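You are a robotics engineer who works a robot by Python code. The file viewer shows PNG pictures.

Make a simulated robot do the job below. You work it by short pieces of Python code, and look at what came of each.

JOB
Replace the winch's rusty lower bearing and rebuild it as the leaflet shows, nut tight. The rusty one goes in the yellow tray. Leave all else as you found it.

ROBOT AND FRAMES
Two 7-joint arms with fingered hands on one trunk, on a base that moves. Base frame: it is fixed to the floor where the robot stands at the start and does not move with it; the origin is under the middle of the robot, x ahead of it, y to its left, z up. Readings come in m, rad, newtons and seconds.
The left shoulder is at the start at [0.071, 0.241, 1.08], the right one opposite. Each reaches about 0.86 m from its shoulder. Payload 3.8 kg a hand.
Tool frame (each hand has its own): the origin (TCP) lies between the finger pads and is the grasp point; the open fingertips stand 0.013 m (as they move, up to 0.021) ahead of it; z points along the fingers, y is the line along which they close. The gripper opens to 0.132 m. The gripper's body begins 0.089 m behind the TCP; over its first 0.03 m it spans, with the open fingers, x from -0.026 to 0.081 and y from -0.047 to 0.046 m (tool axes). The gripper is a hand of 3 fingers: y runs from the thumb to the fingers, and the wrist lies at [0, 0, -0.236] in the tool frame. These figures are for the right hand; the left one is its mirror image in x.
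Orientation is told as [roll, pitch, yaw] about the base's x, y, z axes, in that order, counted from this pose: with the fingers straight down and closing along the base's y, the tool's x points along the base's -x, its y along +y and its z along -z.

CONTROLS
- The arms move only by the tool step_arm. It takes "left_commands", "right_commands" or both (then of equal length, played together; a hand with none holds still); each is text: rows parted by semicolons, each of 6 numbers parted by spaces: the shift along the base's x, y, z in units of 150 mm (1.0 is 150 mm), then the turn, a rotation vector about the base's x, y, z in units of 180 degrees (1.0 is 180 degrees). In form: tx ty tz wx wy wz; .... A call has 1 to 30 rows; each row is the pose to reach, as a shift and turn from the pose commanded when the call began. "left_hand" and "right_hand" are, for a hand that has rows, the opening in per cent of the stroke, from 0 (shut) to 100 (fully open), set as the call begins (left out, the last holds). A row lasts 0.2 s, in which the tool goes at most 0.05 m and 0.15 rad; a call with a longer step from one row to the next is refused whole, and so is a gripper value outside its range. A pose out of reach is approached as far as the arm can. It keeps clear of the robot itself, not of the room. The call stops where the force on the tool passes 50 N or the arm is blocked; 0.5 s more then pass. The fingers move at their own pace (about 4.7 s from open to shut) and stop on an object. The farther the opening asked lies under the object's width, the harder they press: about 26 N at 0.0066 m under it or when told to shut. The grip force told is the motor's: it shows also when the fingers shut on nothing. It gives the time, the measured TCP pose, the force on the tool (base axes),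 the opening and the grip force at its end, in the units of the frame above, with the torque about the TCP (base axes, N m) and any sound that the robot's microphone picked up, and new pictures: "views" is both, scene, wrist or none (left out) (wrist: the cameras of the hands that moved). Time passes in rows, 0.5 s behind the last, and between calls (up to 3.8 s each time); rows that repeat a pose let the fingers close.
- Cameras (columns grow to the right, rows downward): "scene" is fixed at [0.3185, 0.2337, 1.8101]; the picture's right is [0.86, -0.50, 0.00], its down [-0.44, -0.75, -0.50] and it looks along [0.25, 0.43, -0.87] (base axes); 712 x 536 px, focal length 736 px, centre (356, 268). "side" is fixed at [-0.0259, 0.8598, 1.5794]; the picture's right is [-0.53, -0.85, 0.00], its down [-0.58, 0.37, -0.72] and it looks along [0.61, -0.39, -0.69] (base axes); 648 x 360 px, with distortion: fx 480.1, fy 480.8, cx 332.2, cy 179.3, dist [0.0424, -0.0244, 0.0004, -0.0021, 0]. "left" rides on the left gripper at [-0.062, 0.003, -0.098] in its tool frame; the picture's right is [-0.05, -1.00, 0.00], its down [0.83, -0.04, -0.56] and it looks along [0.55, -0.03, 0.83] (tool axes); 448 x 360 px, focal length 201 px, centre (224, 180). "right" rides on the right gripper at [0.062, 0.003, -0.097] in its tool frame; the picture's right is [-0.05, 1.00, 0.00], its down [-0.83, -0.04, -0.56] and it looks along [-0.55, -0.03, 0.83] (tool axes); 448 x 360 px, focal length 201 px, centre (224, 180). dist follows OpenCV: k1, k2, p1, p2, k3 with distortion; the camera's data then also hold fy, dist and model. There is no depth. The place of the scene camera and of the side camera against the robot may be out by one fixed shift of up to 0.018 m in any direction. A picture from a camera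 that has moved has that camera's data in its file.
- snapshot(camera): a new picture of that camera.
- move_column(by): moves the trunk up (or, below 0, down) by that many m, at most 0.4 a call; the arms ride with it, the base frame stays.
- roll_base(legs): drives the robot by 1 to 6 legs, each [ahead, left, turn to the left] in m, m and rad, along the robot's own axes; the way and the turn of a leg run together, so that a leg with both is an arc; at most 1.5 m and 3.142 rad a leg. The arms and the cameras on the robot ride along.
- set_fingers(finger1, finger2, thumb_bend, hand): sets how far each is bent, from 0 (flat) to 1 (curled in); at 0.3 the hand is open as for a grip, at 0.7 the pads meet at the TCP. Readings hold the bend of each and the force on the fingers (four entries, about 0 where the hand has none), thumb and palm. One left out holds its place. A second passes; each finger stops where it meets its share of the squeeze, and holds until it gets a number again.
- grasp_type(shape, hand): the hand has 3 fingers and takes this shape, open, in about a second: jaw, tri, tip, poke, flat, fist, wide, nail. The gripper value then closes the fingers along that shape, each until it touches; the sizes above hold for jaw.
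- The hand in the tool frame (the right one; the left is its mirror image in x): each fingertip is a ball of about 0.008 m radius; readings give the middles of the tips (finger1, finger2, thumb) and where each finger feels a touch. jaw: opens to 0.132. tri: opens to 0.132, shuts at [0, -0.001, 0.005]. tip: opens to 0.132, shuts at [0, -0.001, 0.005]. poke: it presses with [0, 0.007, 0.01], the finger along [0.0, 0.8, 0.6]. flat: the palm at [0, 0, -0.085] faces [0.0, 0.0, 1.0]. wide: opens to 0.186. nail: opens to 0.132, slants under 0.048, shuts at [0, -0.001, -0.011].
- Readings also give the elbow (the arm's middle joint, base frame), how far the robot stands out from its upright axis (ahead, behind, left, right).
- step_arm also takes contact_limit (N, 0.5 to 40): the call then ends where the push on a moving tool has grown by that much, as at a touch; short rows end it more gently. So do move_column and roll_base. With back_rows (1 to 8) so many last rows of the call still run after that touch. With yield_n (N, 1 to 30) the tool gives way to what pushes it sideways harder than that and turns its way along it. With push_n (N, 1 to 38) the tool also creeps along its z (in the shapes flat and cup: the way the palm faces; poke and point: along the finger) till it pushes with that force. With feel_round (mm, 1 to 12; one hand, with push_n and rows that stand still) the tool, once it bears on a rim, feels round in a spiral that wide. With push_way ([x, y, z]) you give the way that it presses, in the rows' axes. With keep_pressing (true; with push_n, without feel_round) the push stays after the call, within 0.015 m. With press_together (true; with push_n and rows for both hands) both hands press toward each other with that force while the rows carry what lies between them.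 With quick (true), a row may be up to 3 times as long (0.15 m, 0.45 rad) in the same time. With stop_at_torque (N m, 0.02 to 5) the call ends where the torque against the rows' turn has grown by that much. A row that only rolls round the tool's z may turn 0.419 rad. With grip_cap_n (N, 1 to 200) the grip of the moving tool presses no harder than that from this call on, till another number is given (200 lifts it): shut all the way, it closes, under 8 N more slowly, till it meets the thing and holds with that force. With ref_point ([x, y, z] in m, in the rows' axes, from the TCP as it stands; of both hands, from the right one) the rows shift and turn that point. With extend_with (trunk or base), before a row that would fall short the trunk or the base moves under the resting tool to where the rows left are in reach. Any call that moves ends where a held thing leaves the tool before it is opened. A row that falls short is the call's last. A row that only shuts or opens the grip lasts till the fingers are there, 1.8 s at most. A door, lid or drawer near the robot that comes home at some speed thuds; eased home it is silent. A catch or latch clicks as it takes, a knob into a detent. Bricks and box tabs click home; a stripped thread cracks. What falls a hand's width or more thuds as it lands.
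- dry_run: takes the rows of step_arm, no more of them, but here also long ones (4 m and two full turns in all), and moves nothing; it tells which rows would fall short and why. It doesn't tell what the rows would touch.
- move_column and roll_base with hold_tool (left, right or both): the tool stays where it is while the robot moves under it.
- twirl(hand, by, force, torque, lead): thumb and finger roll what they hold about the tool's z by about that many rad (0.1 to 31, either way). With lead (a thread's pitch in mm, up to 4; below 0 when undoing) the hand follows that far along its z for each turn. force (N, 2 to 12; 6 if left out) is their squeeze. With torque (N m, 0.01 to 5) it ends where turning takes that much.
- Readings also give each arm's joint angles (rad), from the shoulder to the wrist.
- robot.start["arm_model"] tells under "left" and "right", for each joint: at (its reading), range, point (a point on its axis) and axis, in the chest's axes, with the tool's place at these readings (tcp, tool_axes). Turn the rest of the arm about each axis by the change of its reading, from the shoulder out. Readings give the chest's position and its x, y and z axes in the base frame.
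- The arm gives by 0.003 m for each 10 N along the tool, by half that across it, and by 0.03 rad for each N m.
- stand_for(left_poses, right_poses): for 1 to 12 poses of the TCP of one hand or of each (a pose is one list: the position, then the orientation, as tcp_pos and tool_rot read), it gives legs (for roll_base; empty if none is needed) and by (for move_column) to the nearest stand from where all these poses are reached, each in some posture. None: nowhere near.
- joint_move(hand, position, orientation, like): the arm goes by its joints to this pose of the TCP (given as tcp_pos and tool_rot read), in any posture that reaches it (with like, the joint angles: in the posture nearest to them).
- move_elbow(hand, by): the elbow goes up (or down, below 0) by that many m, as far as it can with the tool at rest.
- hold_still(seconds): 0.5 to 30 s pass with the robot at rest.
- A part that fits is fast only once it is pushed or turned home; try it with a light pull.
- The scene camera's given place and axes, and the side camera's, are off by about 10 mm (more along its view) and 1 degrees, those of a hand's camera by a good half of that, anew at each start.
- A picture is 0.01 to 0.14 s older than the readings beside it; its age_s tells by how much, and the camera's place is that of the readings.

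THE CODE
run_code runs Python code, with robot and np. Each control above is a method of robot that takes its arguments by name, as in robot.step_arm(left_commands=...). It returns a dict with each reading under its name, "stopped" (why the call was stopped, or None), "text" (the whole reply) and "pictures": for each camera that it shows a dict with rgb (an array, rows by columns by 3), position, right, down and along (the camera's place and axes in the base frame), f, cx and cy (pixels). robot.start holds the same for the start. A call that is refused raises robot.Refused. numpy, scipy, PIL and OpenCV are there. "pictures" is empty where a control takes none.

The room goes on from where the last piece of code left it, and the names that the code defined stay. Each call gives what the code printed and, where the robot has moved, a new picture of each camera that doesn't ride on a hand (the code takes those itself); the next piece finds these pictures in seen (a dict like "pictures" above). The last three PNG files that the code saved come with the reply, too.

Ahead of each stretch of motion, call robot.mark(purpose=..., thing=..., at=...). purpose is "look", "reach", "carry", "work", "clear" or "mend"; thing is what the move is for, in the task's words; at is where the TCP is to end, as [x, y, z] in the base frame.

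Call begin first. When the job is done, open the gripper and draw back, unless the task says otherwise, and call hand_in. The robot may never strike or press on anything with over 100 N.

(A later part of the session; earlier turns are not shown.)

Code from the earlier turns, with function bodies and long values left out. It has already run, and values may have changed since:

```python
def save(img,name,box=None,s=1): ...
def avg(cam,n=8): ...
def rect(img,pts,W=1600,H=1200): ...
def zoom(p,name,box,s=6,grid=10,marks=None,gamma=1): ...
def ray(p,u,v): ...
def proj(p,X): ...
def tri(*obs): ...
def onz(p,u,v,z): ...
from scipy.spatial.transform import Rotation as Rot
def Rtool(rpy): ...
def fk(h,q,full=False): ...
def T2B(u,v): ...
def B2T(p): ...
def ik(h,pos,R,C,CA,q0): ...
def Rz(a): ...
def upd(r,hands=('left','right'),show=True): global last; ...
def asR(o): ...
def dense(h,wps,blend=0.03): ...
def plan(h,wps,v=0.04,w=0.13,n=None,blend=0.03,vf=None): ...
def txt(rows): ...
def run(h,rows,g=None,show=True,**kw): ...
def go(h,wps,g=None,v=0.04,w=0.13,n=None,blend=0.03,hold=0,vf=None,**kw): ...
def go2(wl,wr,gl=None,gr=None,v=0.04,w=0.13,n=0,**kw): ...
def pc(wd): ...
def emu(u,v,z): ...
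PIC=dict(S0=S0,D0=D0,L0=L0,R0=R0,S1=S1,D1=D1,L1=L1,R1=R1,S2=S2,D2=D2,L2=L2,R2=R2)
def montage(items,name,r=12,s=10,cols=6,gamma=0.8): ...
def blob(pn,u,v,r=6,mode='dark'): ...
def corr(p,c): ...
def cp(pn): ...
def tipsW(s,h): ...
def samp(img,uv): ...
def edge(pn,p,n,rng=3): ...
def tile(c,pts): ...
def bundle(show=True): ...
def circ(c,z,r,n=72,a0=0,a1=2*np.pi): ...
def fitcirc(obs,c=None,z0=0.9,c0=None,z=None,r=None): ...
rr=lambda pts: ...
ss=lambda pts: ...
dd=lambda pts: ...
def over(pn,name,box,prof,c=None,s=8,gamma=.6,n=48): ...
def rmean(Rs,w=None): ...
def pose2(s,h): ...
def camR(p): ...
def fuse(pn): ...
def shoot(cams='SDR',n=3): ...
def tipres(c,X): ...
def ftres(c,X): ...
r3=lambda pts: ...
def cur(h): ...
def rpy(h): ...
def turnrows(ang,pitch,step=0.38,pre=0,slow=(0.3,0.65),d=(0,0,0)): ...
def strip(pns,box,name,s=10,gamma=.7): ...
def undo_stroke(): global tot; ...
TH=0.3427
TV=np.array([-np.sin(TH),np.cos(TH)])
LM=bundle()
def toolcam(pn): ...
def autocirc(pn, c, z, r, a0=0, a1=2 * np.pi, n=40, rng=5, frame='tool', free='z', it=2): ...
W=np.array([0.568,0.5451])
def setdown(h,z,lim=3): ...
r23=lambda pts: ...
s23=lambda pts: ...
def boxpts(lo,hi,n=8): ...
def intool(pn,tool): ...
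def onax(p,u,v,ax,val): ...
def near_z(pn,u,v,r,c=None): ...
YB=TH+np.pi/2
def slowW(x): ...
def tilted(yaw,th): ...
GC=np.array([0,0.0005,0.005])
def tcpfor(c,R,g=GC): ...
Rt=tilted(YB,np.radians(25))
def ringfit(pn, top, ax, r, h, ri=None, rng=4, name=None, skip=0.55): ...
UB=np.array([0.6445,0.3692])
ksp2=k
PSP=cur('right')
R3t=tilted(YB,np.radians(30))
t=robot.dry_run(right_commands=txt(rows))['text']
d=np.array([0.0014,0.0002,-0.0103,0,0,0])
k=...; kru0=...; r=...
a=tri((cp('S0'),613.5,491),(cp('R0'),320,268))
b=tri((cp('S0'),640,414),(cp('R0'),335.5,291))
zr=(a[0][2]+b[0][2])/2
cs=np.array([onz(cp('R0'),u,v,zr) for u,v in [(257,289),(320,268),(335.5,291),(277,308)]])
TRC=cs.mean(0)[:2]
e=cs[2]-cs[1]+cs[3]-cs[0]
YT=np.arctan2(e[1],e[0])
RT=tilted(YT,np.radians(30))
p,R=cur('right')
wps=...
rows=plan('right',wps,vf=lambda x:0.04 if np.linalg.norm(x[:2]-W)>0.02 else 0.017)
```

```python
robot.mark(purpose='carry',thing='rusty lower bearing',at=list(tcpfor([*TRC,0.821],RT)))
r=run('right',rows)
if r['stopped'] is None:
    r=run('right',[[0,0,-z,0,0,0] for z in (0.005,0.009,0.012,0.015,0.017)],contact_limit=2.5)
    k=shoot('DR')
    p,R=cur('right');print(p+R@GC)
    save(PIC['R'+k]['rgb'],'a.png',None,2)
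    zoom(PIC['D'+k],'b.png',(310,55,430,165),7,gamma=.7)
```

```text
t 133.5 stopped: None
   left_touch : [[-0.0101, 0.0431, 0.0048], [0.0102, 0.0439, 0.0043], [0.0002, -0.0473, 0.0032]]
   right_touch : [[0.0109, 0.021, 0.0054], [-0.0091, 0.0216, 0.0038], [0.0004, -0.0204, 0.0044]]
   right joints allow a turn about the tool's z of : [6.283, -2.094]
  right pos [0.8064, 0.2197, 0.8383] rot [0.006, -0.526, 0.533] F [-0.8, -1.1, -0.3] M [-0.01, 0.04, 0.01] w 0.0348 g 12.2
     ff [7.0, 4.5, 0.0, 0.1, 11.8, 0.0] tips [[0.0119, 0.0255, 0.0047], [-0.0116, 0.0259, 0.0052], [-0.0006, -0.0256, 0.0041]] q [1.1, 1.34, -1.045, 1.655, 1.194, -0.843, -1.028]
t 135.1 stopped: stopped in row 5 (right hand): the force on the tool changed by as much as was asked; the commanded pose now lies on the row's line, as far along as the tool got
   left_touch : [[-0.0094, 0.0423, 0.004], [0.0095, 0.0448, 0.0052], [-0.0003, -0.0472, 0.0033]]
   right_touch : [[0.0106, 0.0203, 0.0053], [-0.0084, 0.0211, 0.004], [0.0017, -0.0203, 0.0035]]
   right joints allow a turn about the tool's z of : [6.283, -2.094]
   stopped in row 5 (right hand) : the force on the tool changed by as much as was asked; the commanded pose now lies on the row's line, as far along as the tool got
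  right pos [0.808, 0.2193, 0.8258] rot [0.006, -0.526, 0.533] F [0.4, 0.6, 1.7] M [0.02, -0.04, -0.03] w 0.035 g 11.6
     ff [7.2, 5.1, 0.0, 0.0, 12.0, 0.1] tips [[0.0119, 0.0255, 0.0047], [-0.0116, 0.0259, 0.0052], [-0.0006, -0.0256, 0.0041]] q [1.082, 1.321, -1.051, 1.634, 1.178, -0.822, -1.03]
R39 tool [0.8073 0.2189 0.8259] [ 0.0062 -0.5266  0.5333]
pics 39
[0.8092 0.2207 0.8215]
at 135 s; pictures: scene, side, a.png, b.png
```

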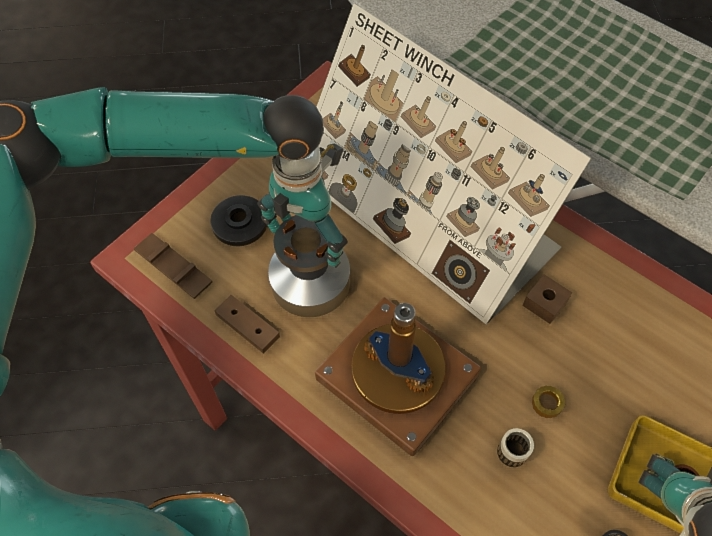

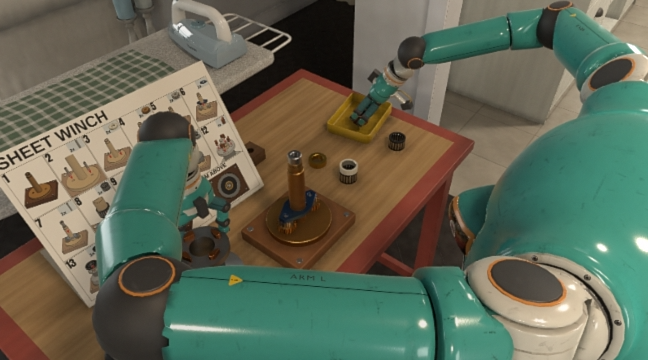

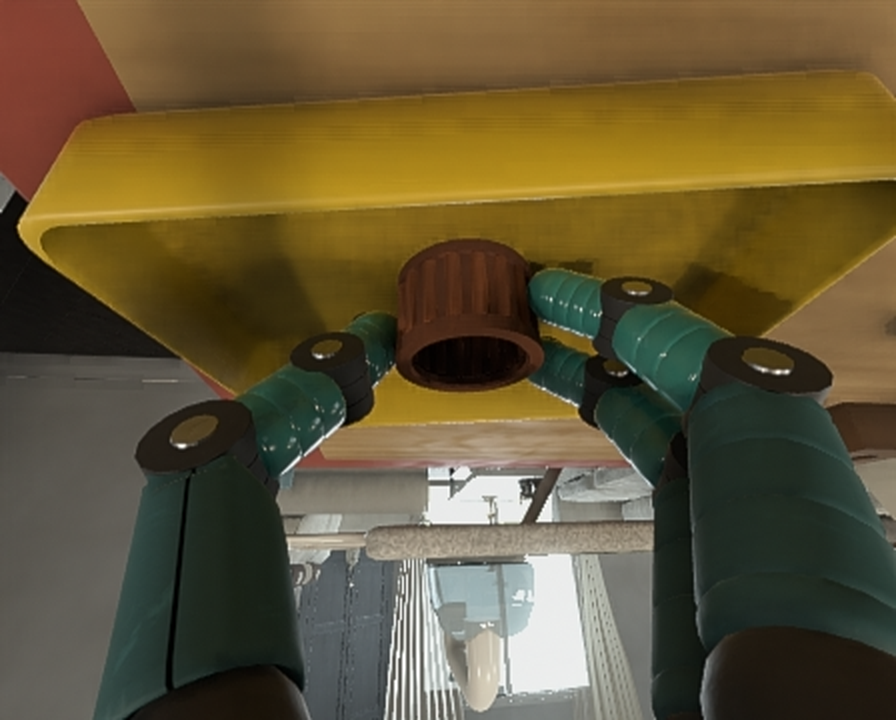

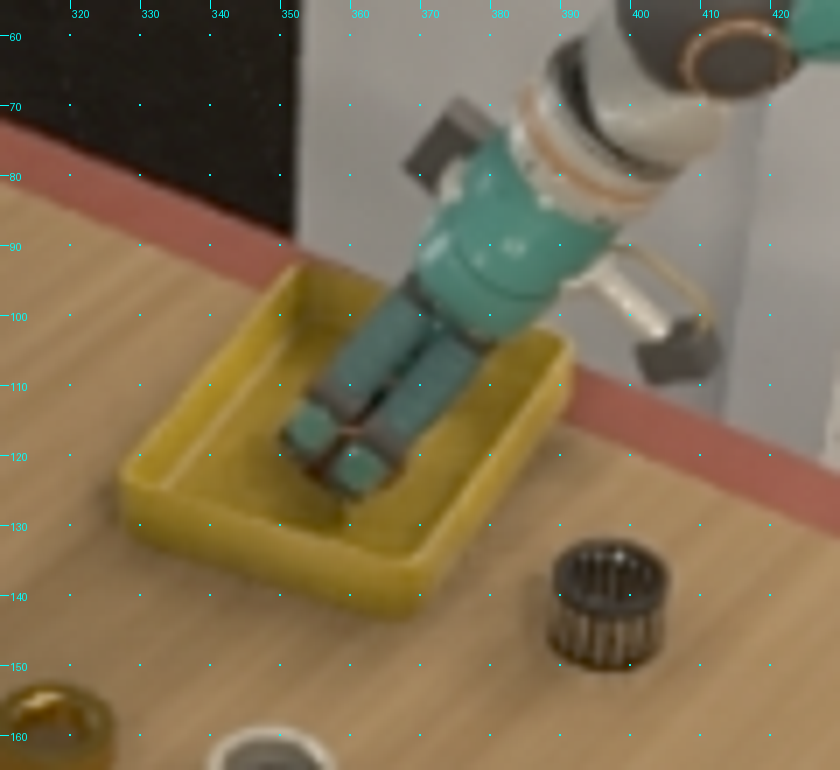

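```python
robot.mark(purpose='clear',thing='rusty lower bearing',at=list(cur('right')[0]))
run('right',[np.zeros(6)],g=pc(0.059),show=False)
NB=LM['nb'][:2];YNB=0.75;RN=tilted(YNB,np.radians(30))
robot.mark(purpose='reach',thing='new bearing',at=list(tcpfor([*NB,0.8178],RN)))
p=cur('right')[0]
wps=[(p+[0,0,0.06],RT,0.025),(tcpfor([*NB,0.875],RN),RN,0.025),(tcpfor([*NB,0.8195],RN),RN)]
rows=plan('right',wps,v=0.028)
t=robot.dry_run(right_commands=txt(rows))['text'];print(t)
if 'every row' in t:
    run('right',rows)
    k=shoot('DR')
    p,R=cur('right');print(p+R@GC);up=R.T@[0,0,1]
    nb=ringfit('R'+k,R.T@(np.r_[NB,.827]-p),up,.0214,.026,name='a.png')
    zoom(PIC['D'+k],'b.png',(310,55,450,175),6,gamma=.7)
```

```text
every row is in reach
right fingertips at the last pose, as now bent (base frame): [[0.645, 0.224, 0.812], [0.66, 0.238, 0.824], [0.704, 0.175, 0.819]]
t 138.7 stopped: None
   left_touch : [[-0.0106, 0.0429, 0.0053], [0.0095, 0.0442, 0.0049], [-0.0001, -0.0465, 0.0023]]
   right joints allow a turn about the tool's z of : [6.283, -2.269]
  right pos [0.6755, 0.2018, 0.8202] rot [0.001, -0.523, 0.746] F [-0.3, -0.9, 0.3] M [-0.03, -0.03, 0.0] w 0.0584 g 0.1
     ff [0.1, 0.0, 0.1, 0.1, 0.1, 0.0] tips [[0.0122, 0.0371, 0.0053], [-0.0125, 0.0369, 0.0054], [0.0, -0.0394, 0.0035]] q [0.864, 1.583, -1.028, 2.105, 1.028, -0.693, -0.925]
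R40 tool [0.6757 0.2018 0.8209] [ 0.001  -0.5229  0.7474]
pics 40
[0.6772 0.2038 0.8166]
R40 ring top(tool) [-0.0038 -0.0013 -0.0038] axis(tool) [-0.5546 -0.0274 -0.8317] | world top [0.6776 0.2017 0.8262] bottom [0.6759 0.2011 0.8002] axis [0.067  0.0235 0.9975] med 0.43
at 139 s; pictures: scene, side, a.png, b.png
```

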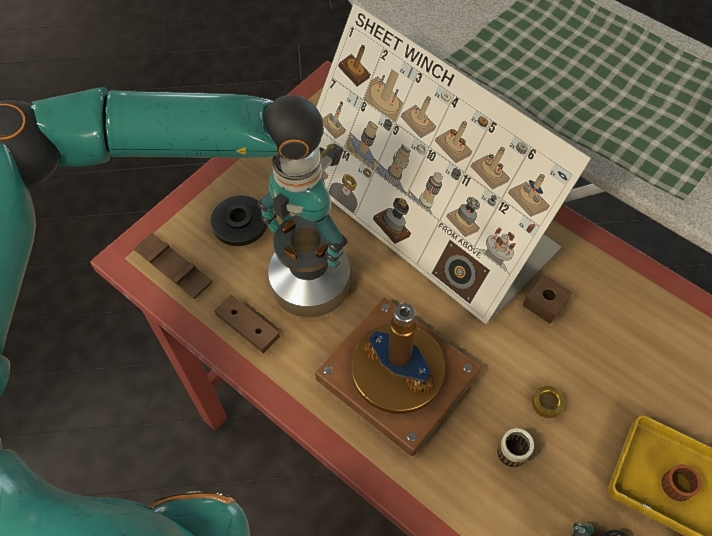

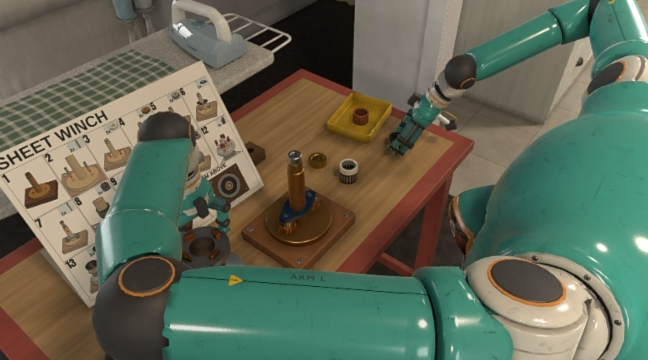

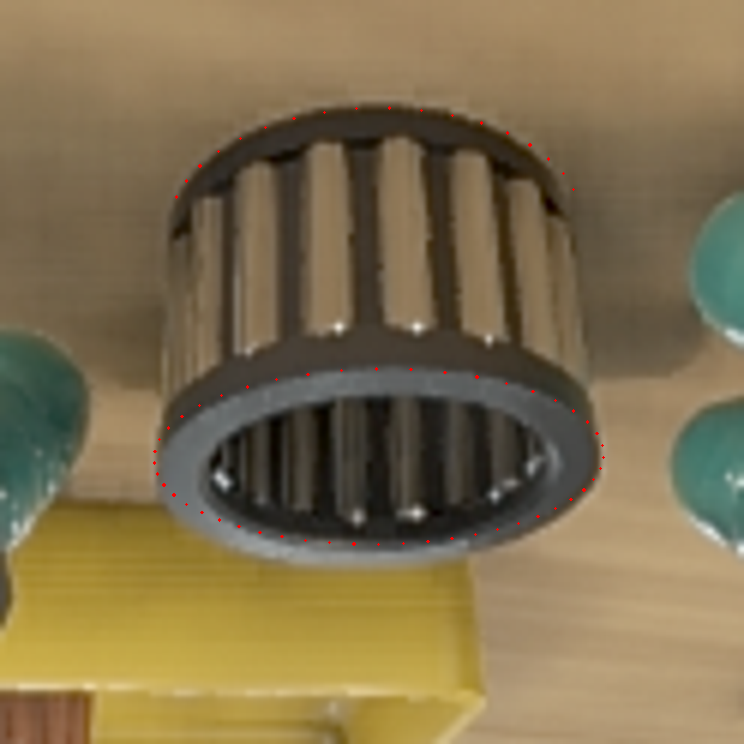

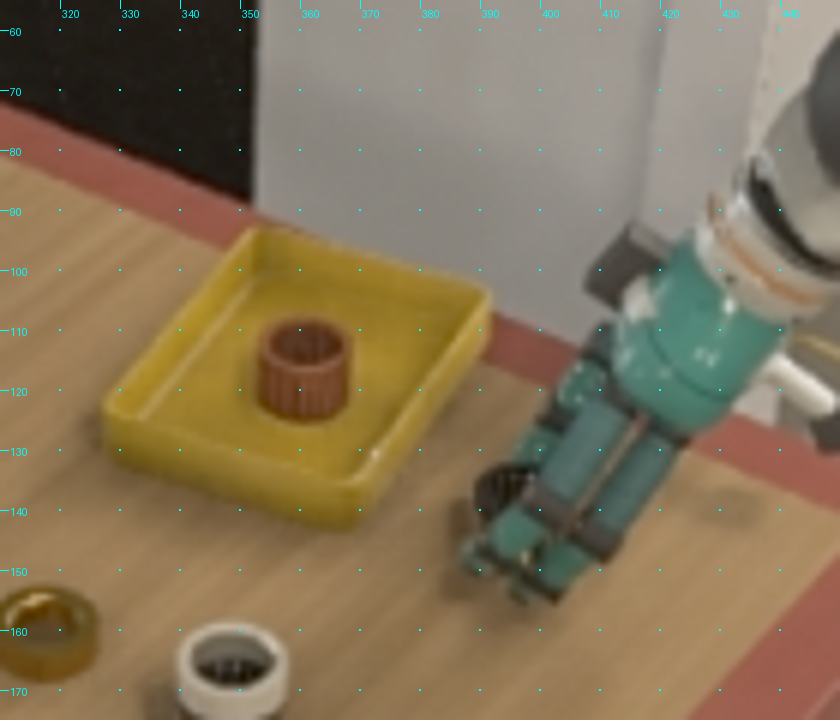

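```python
R=cur('right')[1];d=np.r_[R@[0,-0.0016,0]+[0,0,0.0006],0,0,0]
r=run('right',[d]*6,g=0,grip_cap_n=12)
k=shoot('R');knb0=k
strip(['R40','R'+k,'R38'],(180,105,285,210),'a.png',5)
```

```text
t 140.3 stopped: None
   left_mean force : [-0.56, 0.07, -7.46]
   left_touch : [[-0.0094, 0.0428, 0.0047], [0.0098, 0.0443, 0.0048], [-0.0002, -0.0473, 0.0016]]
   right_mean force : [-0.01, 0.21, 0.1]
   right_touch : [[0.0095, 0.0208, 0.0062], [-0.0088, 0.0201, 0.0042], [0.0, -0.019, 0.0034]]
   right joints allow a turn about the tool's z of : [6.283, -2.269]
  right pos [0.6781, 0.2008, 0.8228] rot [0.001, -0.523, 0.746] F [0.0, -1.1, -0.3] M [-0.02, 0.01, -0.01] w 0.034 g 11.6
     ff [5.7, 5.3, 0.0, 0.0, 11.0, 0.0] tips [[0.0126, 0.0267, 0.0048], [-0.0125, 0.0256, 0.0051], [0.0003, -0.0252, 0.005]] q [0.866, 1.59, -1.026, 2.101, 1.04, -0.689, -0.935]
R41 tool [0.6777 0.2003 0.8233] [ 0.0006 -0.5235  0.7465]
pics 41
at 140 s; pictures: scene, side, a.png
```

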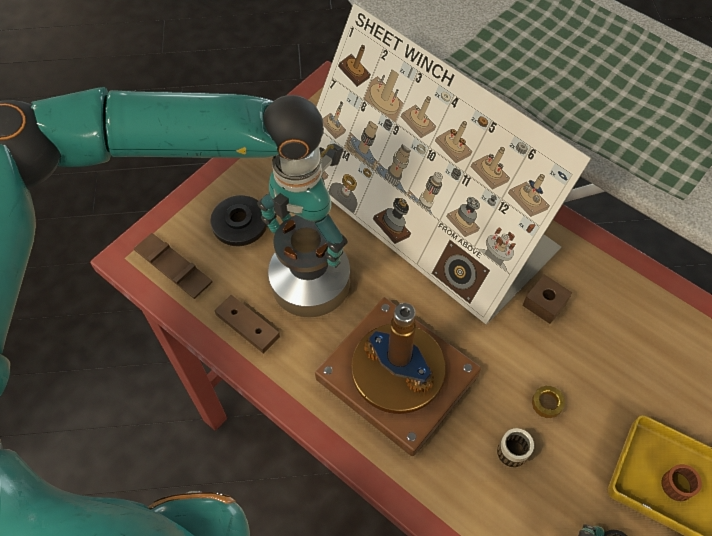

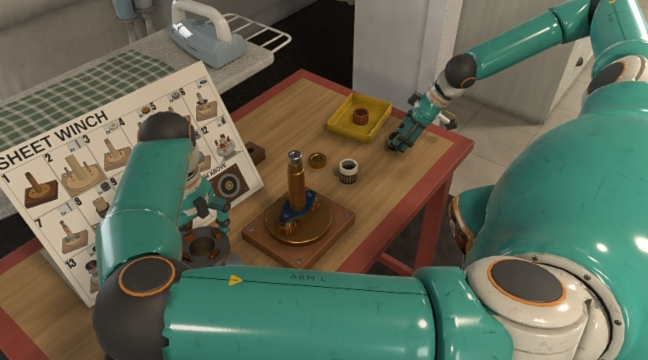

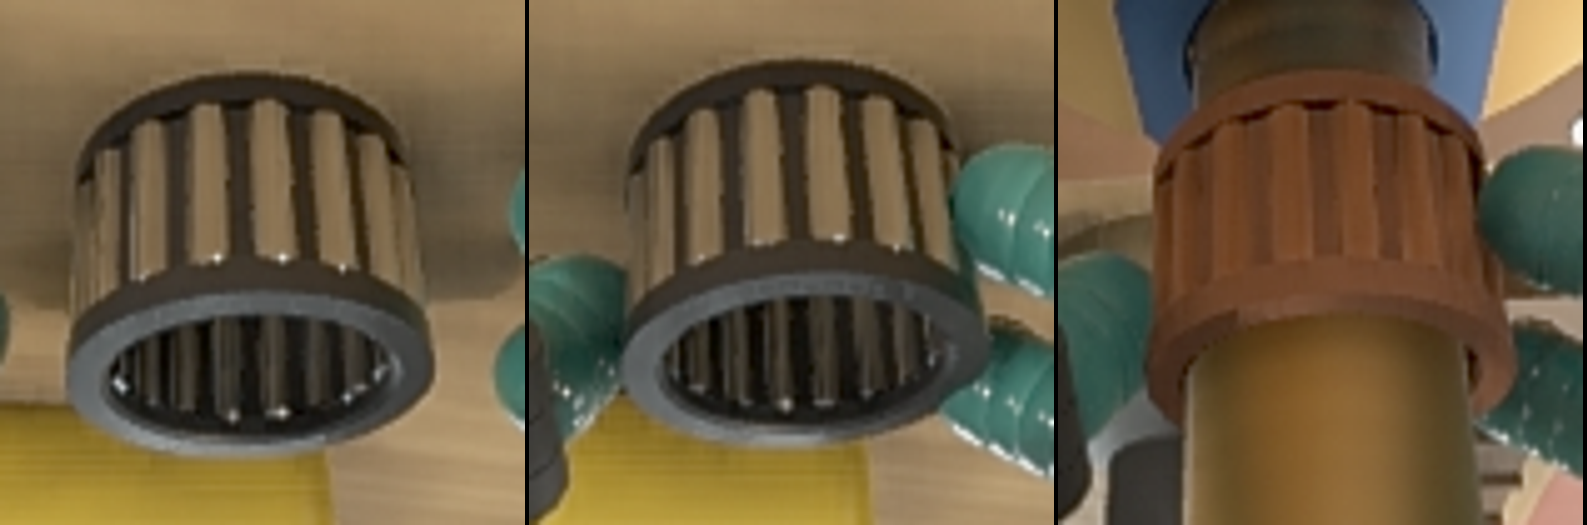

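```python
from scipy.optimize import differential_evolution
from scipy.ndimage import gaussian_filter
def grads(pn,sig=0.7):
    P=PIC[pn]
    if 'g' not in P:
        im=np.sqrt(P['rgb'].astype(float))
        P['g']=(gaussian_filter(im,(sig,sig,0),order=(0,1,0)),gaussian_filter(im,(sig,sig,0),order=(1,0,0)))
    return P['g']
def contour(cam,top,ax,arcs,sides):
    ax=ax/np.linalg.norm(ax);v=cam['position']-top;e1=v-ax*(v@ax);D=np.linalg.norm(e1);e1=e1/D;e2=np.cross(ax,e1)
    X=[];T=[]
    for dz,r,an in arcs:
        U=np.outer(np.cos(an),e1)+np.outer(np.sin(an),e2);X.append(top+dz*ax+r*U);T.append(np.cross(ax,U))
    for z0,z1,r,n in sides:
        for sg in (1,-1):
            a=sg*np.arccos(min(1,r/D));X.append(top+np.outer(np.linspace(z0,z1,n),ax)+r*(np.cos(a)*e1+np.sin(a)*e2));T.append(np.tile(ax,(n,1)))
    X=np.vstack(X);T=np.vstack(T);P=proj(cam,X);t=proj(cam,X+1e-4*T)-P;t/=np.linalg.norm(t,axis=1)[:,None]
    return P,np.c_[t[:,1],-t[:,0]]
def revfit(pn,cam,top,ax,arcs,sides=(),rp=0.003,ra=0.15,seed=0):
    gx,gy=grads(pn);top=np.array(top,float);ax=np.array(ax,float);b1=np.cross(ax,[0,1,0]);b1/=np.linalg.norm(b1);b2=np.cross(ax,b1)
    rp=np.broadcast_to(rp,3)
    def un(x):
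        a=ax+x[3]*b1+x[4]*b2;return top+x[:3],a/np.linalg.norm(a)
    def f(x):
        P,N=contour(cam,*un(x),arcs,sides)
        g=np.linalg.norm(samp(gx,P)*N[:,:1]+samp(gy,P)*N[:,1:],axis=1);return -np.mean(np.sqrt(g+0.05))
    s=differential_evolution(f,[(-r,r) for r in rp]+[(-ra,ra)]*2,seed=seed,popsize=14,maxiter=70,tol=2e-4,polish=False)
    t,a=un(s.x);revfit.P=contour(cam,t,a,arcs,sides)[0];return t,a,-s.fun
full=lambda n:np.linspace(-np.pi,np.pi,n,endpoint=False)
def ringfit(pn,top,ax,r,h,ri=0.0165,name=None,rp=0.003,ra=0.15):
    cam=toolcam(pn)
    t,a,sc=revfit(pn,cam,top,ax,[(0,r,full(48)),(0,ri,full(40)),(-h,r,np.linspace(-1.15,1.15,24))],[(-h*.9,-h*.1,r,5)],rp,ra)
    tp,tR=PIC[pn]['tool']
    print(pn,'top(tool)',t,'axis(tool)',a,'| world top',tp+tR@t,'bottom',tp+tR@(t-h*a),'axis',tR@a,'score',round(sc,3))
    if name:
        uv=revfit.P;c=uv.mean(0).astype(int);m=int(np.ptp(uv[:,0])/2+25)
        zoom(PIC[pn],name,(c[0]-m,c[1]-m,c[0]+m,c[1]+m),max(3,420//m),marks=uv,gamma=.65,grid=0)
    return t,a
up=cur('right')[1].T@[0,0,1]
ringfit('R40',[-.0045,-.0013,-.004],up,.0212,.026,name='a.png')
ringfit('R35',[-.003,0,-.003],PIC['R35']['tool'][1].T@[0,0,1],.0208,.0155,name='b.png')
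nb=ringfit('R41',[-.0035,.0015,-.003],up,.0212,.026,name='c.png')
ringfit('R27',[.002,.001,-.0076],[0,0,-1],.0212,.026)
```

```text
R40 top(tool) [-0.0033 -0.0014 -0.0055] axis(tool) [-0.5333 -0.0112 -0.8459] | world top [0.6767 0.2008 0.8274] bottom [0.6757 0.2003 0.8014] axis [0.0372 0.0181 0.9991] score 1.418
R35 top(tool) [-0.0052  0.0003 -0.0004] axis(tool) [-0.398  -0.0044 -0.9174] | world top [0.6449 0.3716 0.841 ] bottom [0.6447 0.372  0.8255] axis [ 0.0116 -0.0234  0.9997] score 1.716
R41 top(tool) [-0.0023  0.0018 -0.0042] axis(tool) [-0.5218  0.0181 -0.8529] | world top [0.6765 0.2015 0.8281] bottom [0.6763 0.2007 0.8022] axis [0.0068 0.0302 0.9995] score 1.332
R27 top(tool) [ 0.0026  0.0009 -0.0083] axis(tool) [-0.0132  0.0047 -0.9999] | world top [0.6444 0.3686 0.8277] bottom [0.6446 0.3683 0.8017] axis [-0.0081  0.012   0.9999] score 1.287
at 140 s; pictures: a.png, b.png, c.png
```

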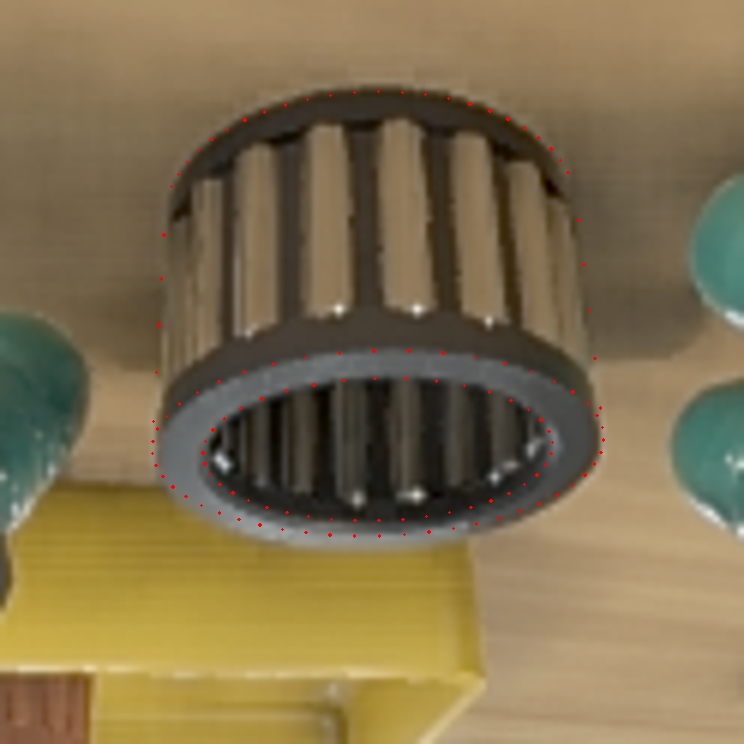

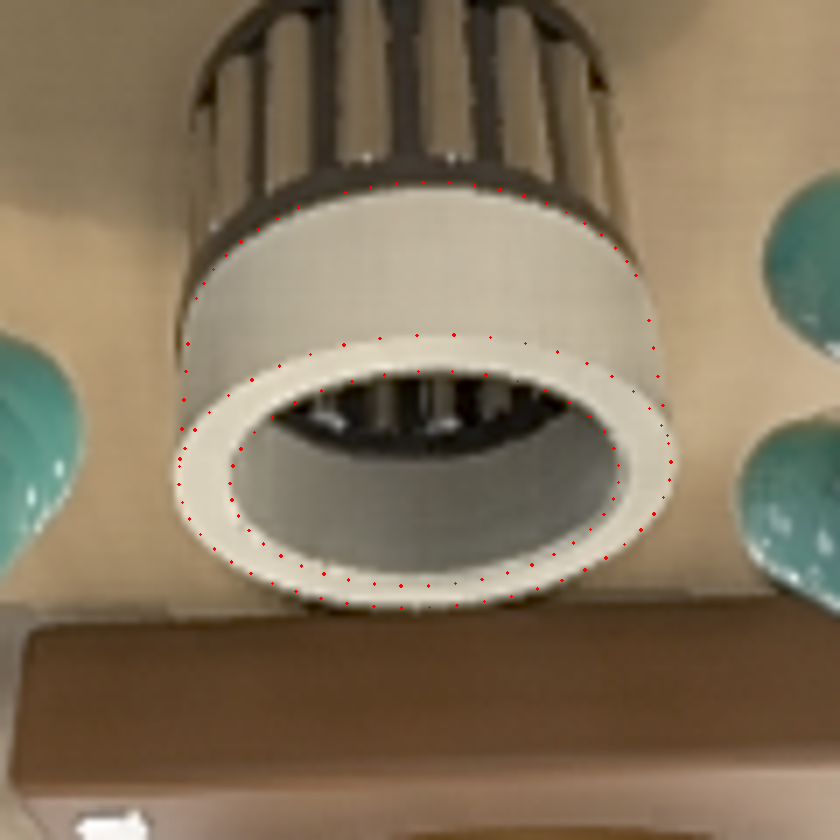

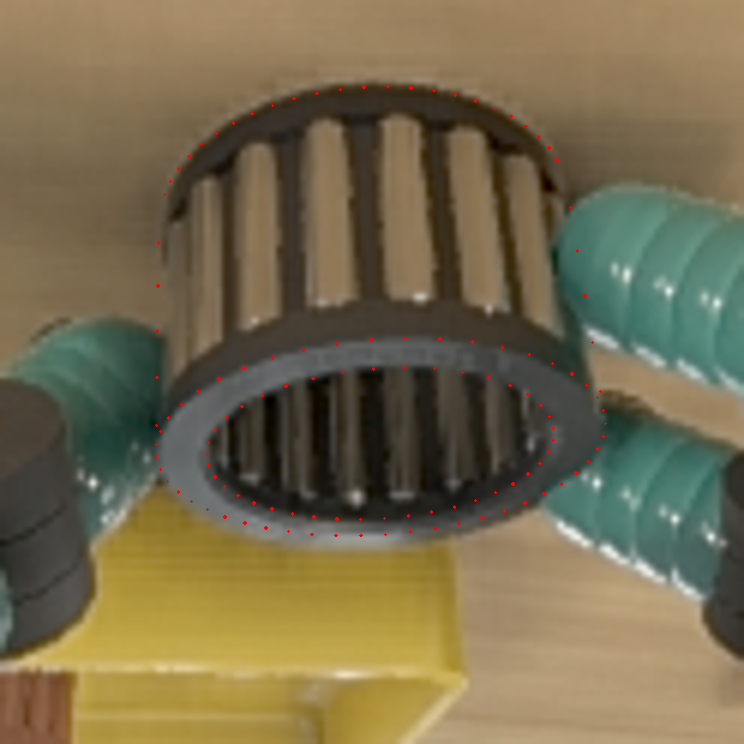

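```python
def ringfit(pn,top,ax,r,h,ri=0.0170,name=None,rp=0.003,ra=0.12):
    cam=toolcam(pn)
    t,a,sc=revfit(pn,cam,top,ax,[(0,r,full(64)),(0,r,np.pi+np.linspace(-1.2,1.2,24)),(0,ri,np.linspace(-1.2,1.2,14)),(-h,r,np.linspace(-1.3,1.3,28))],[],rp,ra)
    tp,tR=PIC[pn]['tool']
    print(pn,'top(tool)',t,'axis(tool)',a,'| world top',tp+tR@t,'bottom',tp+tR@(t-h*a),'axis',tR@a,'score',round(sc,3))
    if name:
        uv=revfit.P;c=uv.mean(0).astype(int);m=int(np.ptp(uv[:,0])/2+25)
        zoom(PIC[pn],name,(c[0]-m,c[1]-m,c[0]+m,c[1]+m),max(3,420//m),marks=uv,gamma=.65,grid=0)
    return t,a
t0,a0=ringfit('R40',[-.0045,-.0013,-.004],up,.021,.0263,ra=0.02)
t1,a1=ringfit('R41',[-.0035,.0015,-.003],up,.021,.0263,ra=0.05)
ringfit('R35',[-.003,0,-.003],PIC['R35']['tool'][1].T@[0,0,1],.0212,.0158)
def level(R,ax):
    v=R@ax;w=np.cross(v,[0,0,1]);return Rot.from_rotvec(w/np.linalg.norm(w)*np.arcsin(np.linalg.norm(w))).as_matrix()@R
axn=up+np.array([0.008,0.024,-0.005]);axn/=np.linalg.norm(axn)
botn=t1-0.0263*axn;print(botn,axn)
RI=level(R3t,axn)
robot.mark(purpose='carry',thing='new bearing',at=list(tcpfor([*W,0.8803],RI,botn)))
p=cur('right')[0]
wps=[(p+[0,0,0.08],RN,0.05),(tcpfor([*(W+(NB-W)*0.3),1.045],RI,botn),tilted(YB-0.25,np.radians(30)),0.06),(tcpfor([*W,1.04],RI,botn),RI,0.012),(tcpfor([*W,1.019],RI,botn),RI)]
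rows=plan('right',wps,vf=slowW)
t=robot.dry_run(right_commands=txt(rows))['text'];print(t)
if 'every row' in t:
    run('right',rows)
    k=shoot('SDR');knb1=k
    t2,a2=ringfit('R'+k,t1,axn,.021,.0263,ra=0.06)
    post=[(1.011,.013),(.975,.0157),(.8803,.0157)]
    zoom(PIC['R'+k],'a.png',(170,20,300,220),5,marks=np.vstack([revfit.P]+[proj(cp('R'+k),circ(W,z,r,30)) for z,r in post]),gamma=.7)
    tp,tR=PIC['R'+k]['tool']
    zoom(PIC['D'+k],'b.png',(260,110,340,200),10,gamma=.6)
```

```text
R40 top(tool) [-0.003  -0.0014 -0.007 ] axis(tool) [-0.5053  0.0068 -0.8629] | world top [0.676  0.2001 0.8285] bottom [0.6759 0.1999 0.8022] axis [0.0009 0.009  1.    ] score 1.453
R41 top(tool) [-0.0026  0.0021 -0.0032] axis(tool) [-0.5425 -0.0075 -0.84  ] | world top [0.6768 0.2023 0.8274] bottom [0.6756 0.2016 0.8011] axis [0.0421 0.028  0.9987] score 1.336
R35 top(tool) [-0.0057  0.0003 -0.    ] axis(tool) [-0.4119 -0.0009 -0.9112] | world top [0.6447 0.3722 0.8408] bottom [0.6446 0.3724 0.825 ] axis [ 0.0032 -0.0102  0.9999] score 1.933
[0.0104 0.0015 0.0197] [-0.4916  0.0245 -0.8705]
every row is in reach
right fingertips at the last pose, as now bent (base frame): [[0.546, 0.529, 1.031], [0.541, 0.549, 1.043], [0.592, 0.556, 1.037]]
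t 144.1 stopped: None
   left_touch : [[-0.0096, 0.0431, 0.0052], [0.0101, 0.0436, 0.0047], [-0.0008, -0.047, 0.0022]]
   right_touch : [[0.0106, 0.0206, 0.0053], [-0.0087, 0.0202, 0.0042], [0.0003, -0.0187, 0.0038]]
   right joints allow a turn about the tool's z of : [5.411, -1.047]
  right pos [0.5693, 0.5457, 1.0404] rot [0.025, -0.512, 1.895] F [0.1, -0.1, 0.3] M [-0.02, 0.0, 0.02] w 0.0345 g 12.2
     ff [6.1, 5.4, 0.0, 0.1, 11.5, 0.1] tips [[0.0116, 0.0255, 0.0039], [-0.0124, 0.0253, 0.0045], [0.0003, -0.0252, 0.005]] q [1.677, 0.787, -0.977, 1.63, 1.759, -1.351, -1.894]
R42 tool [0.5691 0.5458 1.0403] [ 0.0243 -0.511   1.8946]
pics 42
R42 top(tool) [-0.0025  0.0016 -0.0033] axis(tool) [-0.5162  0.0127 -0.8564] | world top [0.5675 0.5458 1.0444] bottom [0.5676 0.545  1.0181] axis [-0.0023  0.0324  0.9995] score 1.227
at 144 s; pictures: scene, side, a.png, b.png
```

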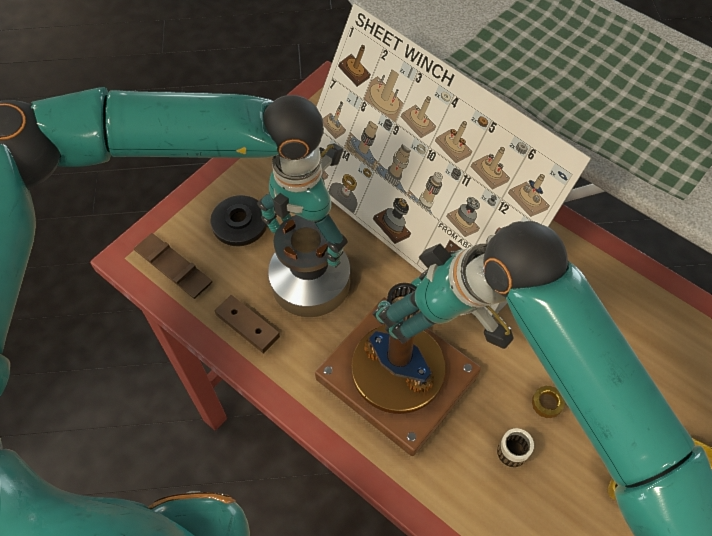

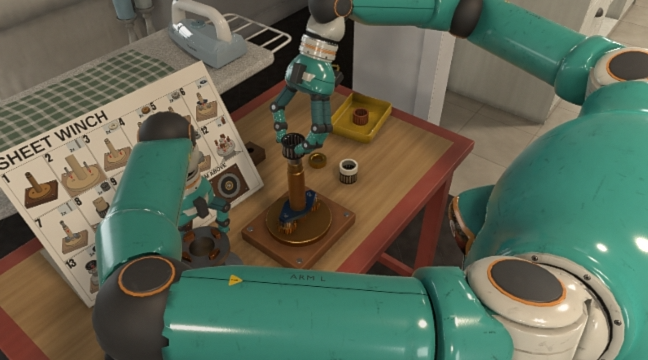

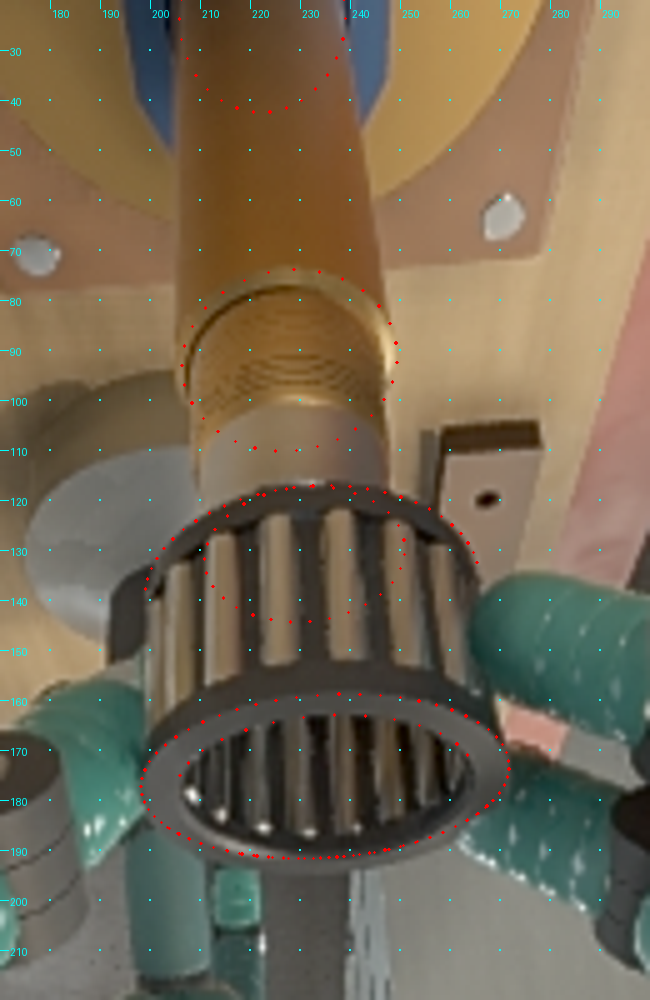

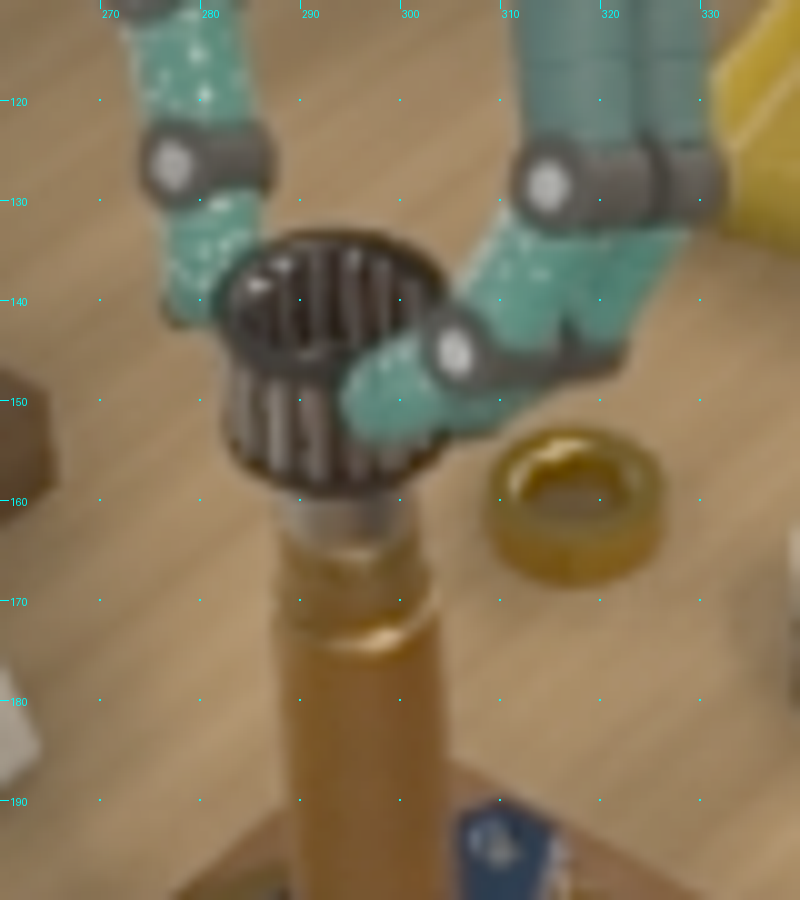

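```python
def lower(h,dz,dxy=(0,0),lim=3,step=0.005,**kw):
    n=int(np.ceil(abs(dz)/step));zs=np.linspace(0,-dz,n+1)[1:]
    return run(h,[[dxy[0],dxy[1],z,0,0,0] for z in zs],contact_limit=lim,**kw)
r=lower('right',0.06,(0.0008,0.0001),lim=3.5,step=0.01)
k=shoot('DR')
zoom(PIC['R'+k],'a.png',(170,40,300,280),4,marks=np.vstack([proj(cp('R'+k),circ(W,z,r_,30)) for z,r_ in post]),gamma=.7)
zoom(PIC['D'+k],'b.png',(260,130,340,230),9,gamma=.6)
```

```text
t 147.0 stopped: None
   left_touch : [[-0.0104, 0.0434, 0.0045], [0.0093, 0.0436, 0.0049], [-0.0002, -0.0471, 0.0018]]
   right_touch : [[0.0098, 0.0211, 0.0059], [-0.009, 0.0209, 0.0039], [-0.0009, -0.0185, 0.0045]]
   right joints allow a turn about the tool's z of : [5.585, -1.047]
  right pos [0.5691, 0.5451, 0.9811] rot [0.025, -0.51, 1.9] F [1.2, -2.2, 0.8] M [-0.06, 0.0, 0.0] w 0.0349 g 11.7
     ff [6.8, 5.1, 0.1, 0.0, 12.3, 0.1] tips [[0.0116, 0.0255, 0.0039], [-0.0124, 0.0253, 0.0045], [0.0003, -0.0252, 0.005]] q [1.576, 0.768, -1.014, 1.649, 1.677, -1.279, -1.927]
R43 tool [0.57   0.5456 0.981 ] [ 0.0247 -0.5103  1.9017]
pics 43
at 147 s; pictures: scene, side, a.png, b.png
```

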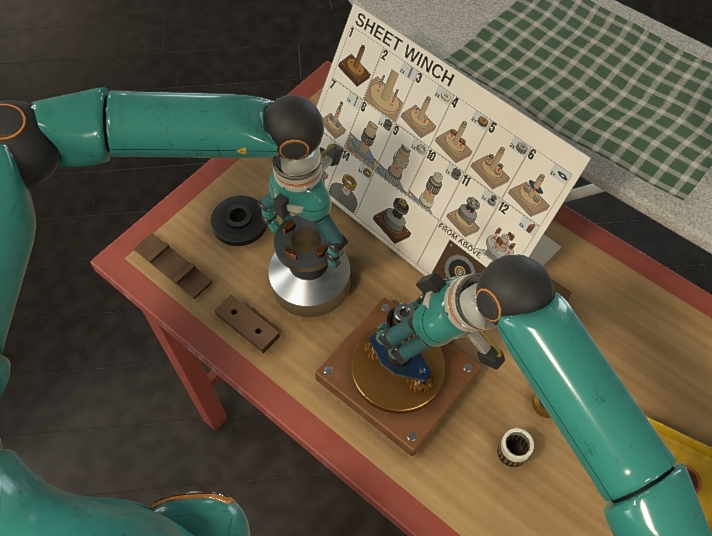

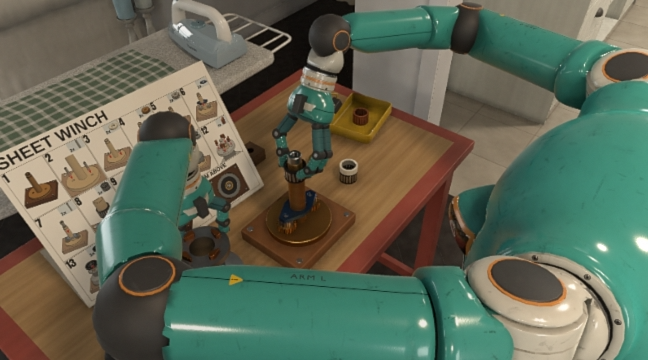

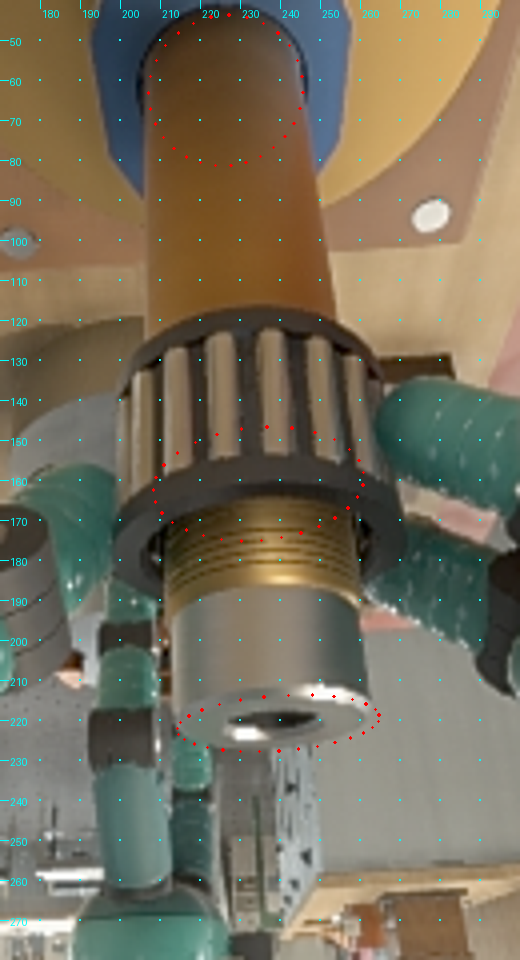

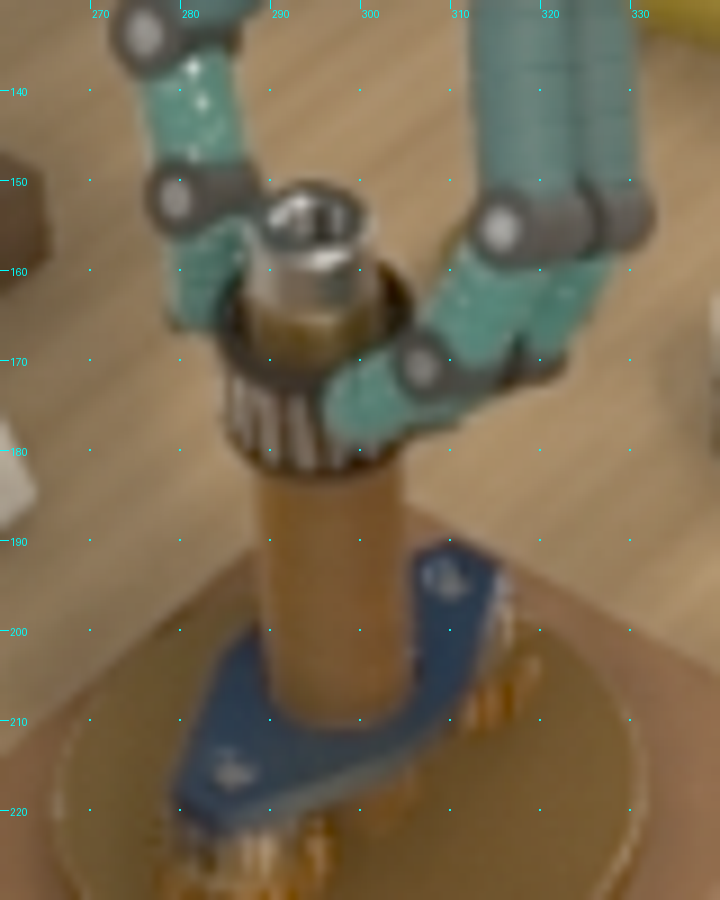

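```python
zs=[.01,.02,.03,.04,.05,.06,.07,.074,.077,.079,.0805]
r=run('right',[[0.0004,-0.0009,-z,0,0,0] for z in zs],contact_limit=4)
k=shoot('DR');knb2=k
strip(['R'+kru0,'R'+k],(160,60,320,230),'a.png',5)
zoom(PIC['D'+k],'b.png',(260,110,350,235),8,gamma=.6)
```

```text
t 151.4 stopped: stopped in row 11 (right hand): the force on the tool changed by as much as was asked; the commanded pose now lies on the row's line, as far along as the tool got
   left_touch : [[-0.0099, 0.0435, 0.0045], [0.0098, 0.044, 0.0054], [0.0005, -0.0467, 0.002]]
   right_touch : [[0.0102, 0.0211, 0.0058], [-0.0089, 0.0191, 0.0039], [0.0007, -0.0187, 0.0043]]
   right joints allow a turn about the tool's z of : [4.887, -0.873]
   stopped in row 11 (right hand) : the force on the tool changed by as much as was asked; the commanded pose now lies on the row's line, as far along as the tool got
  right pos [0.5694, 0.5431, 0.9032] rot [0.024, -0.51, 1.904] F [1.2, 2.1, 2.5] M [0.05, -0.04, -0.02] w 0.035 g 12.1
     ff [5.6, 5.6, 0.0, 0.0, 12.6, 0.1] tips [[0.0116, 0.0255, 0.0039], [-0.0124, 0.0253, 0.0045], [0.0003, -0.0252, 0.005]] q [1.459, 0.74, -1.086, 1.639, 1.58, -1.166, -1.976]
R44 tool [0.5699 0.5439 0.903 ] [ 0.0241 -0.5106  1.9036]
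pics 44
at 151 s; pictures: scene, side, a.png, b.png
```

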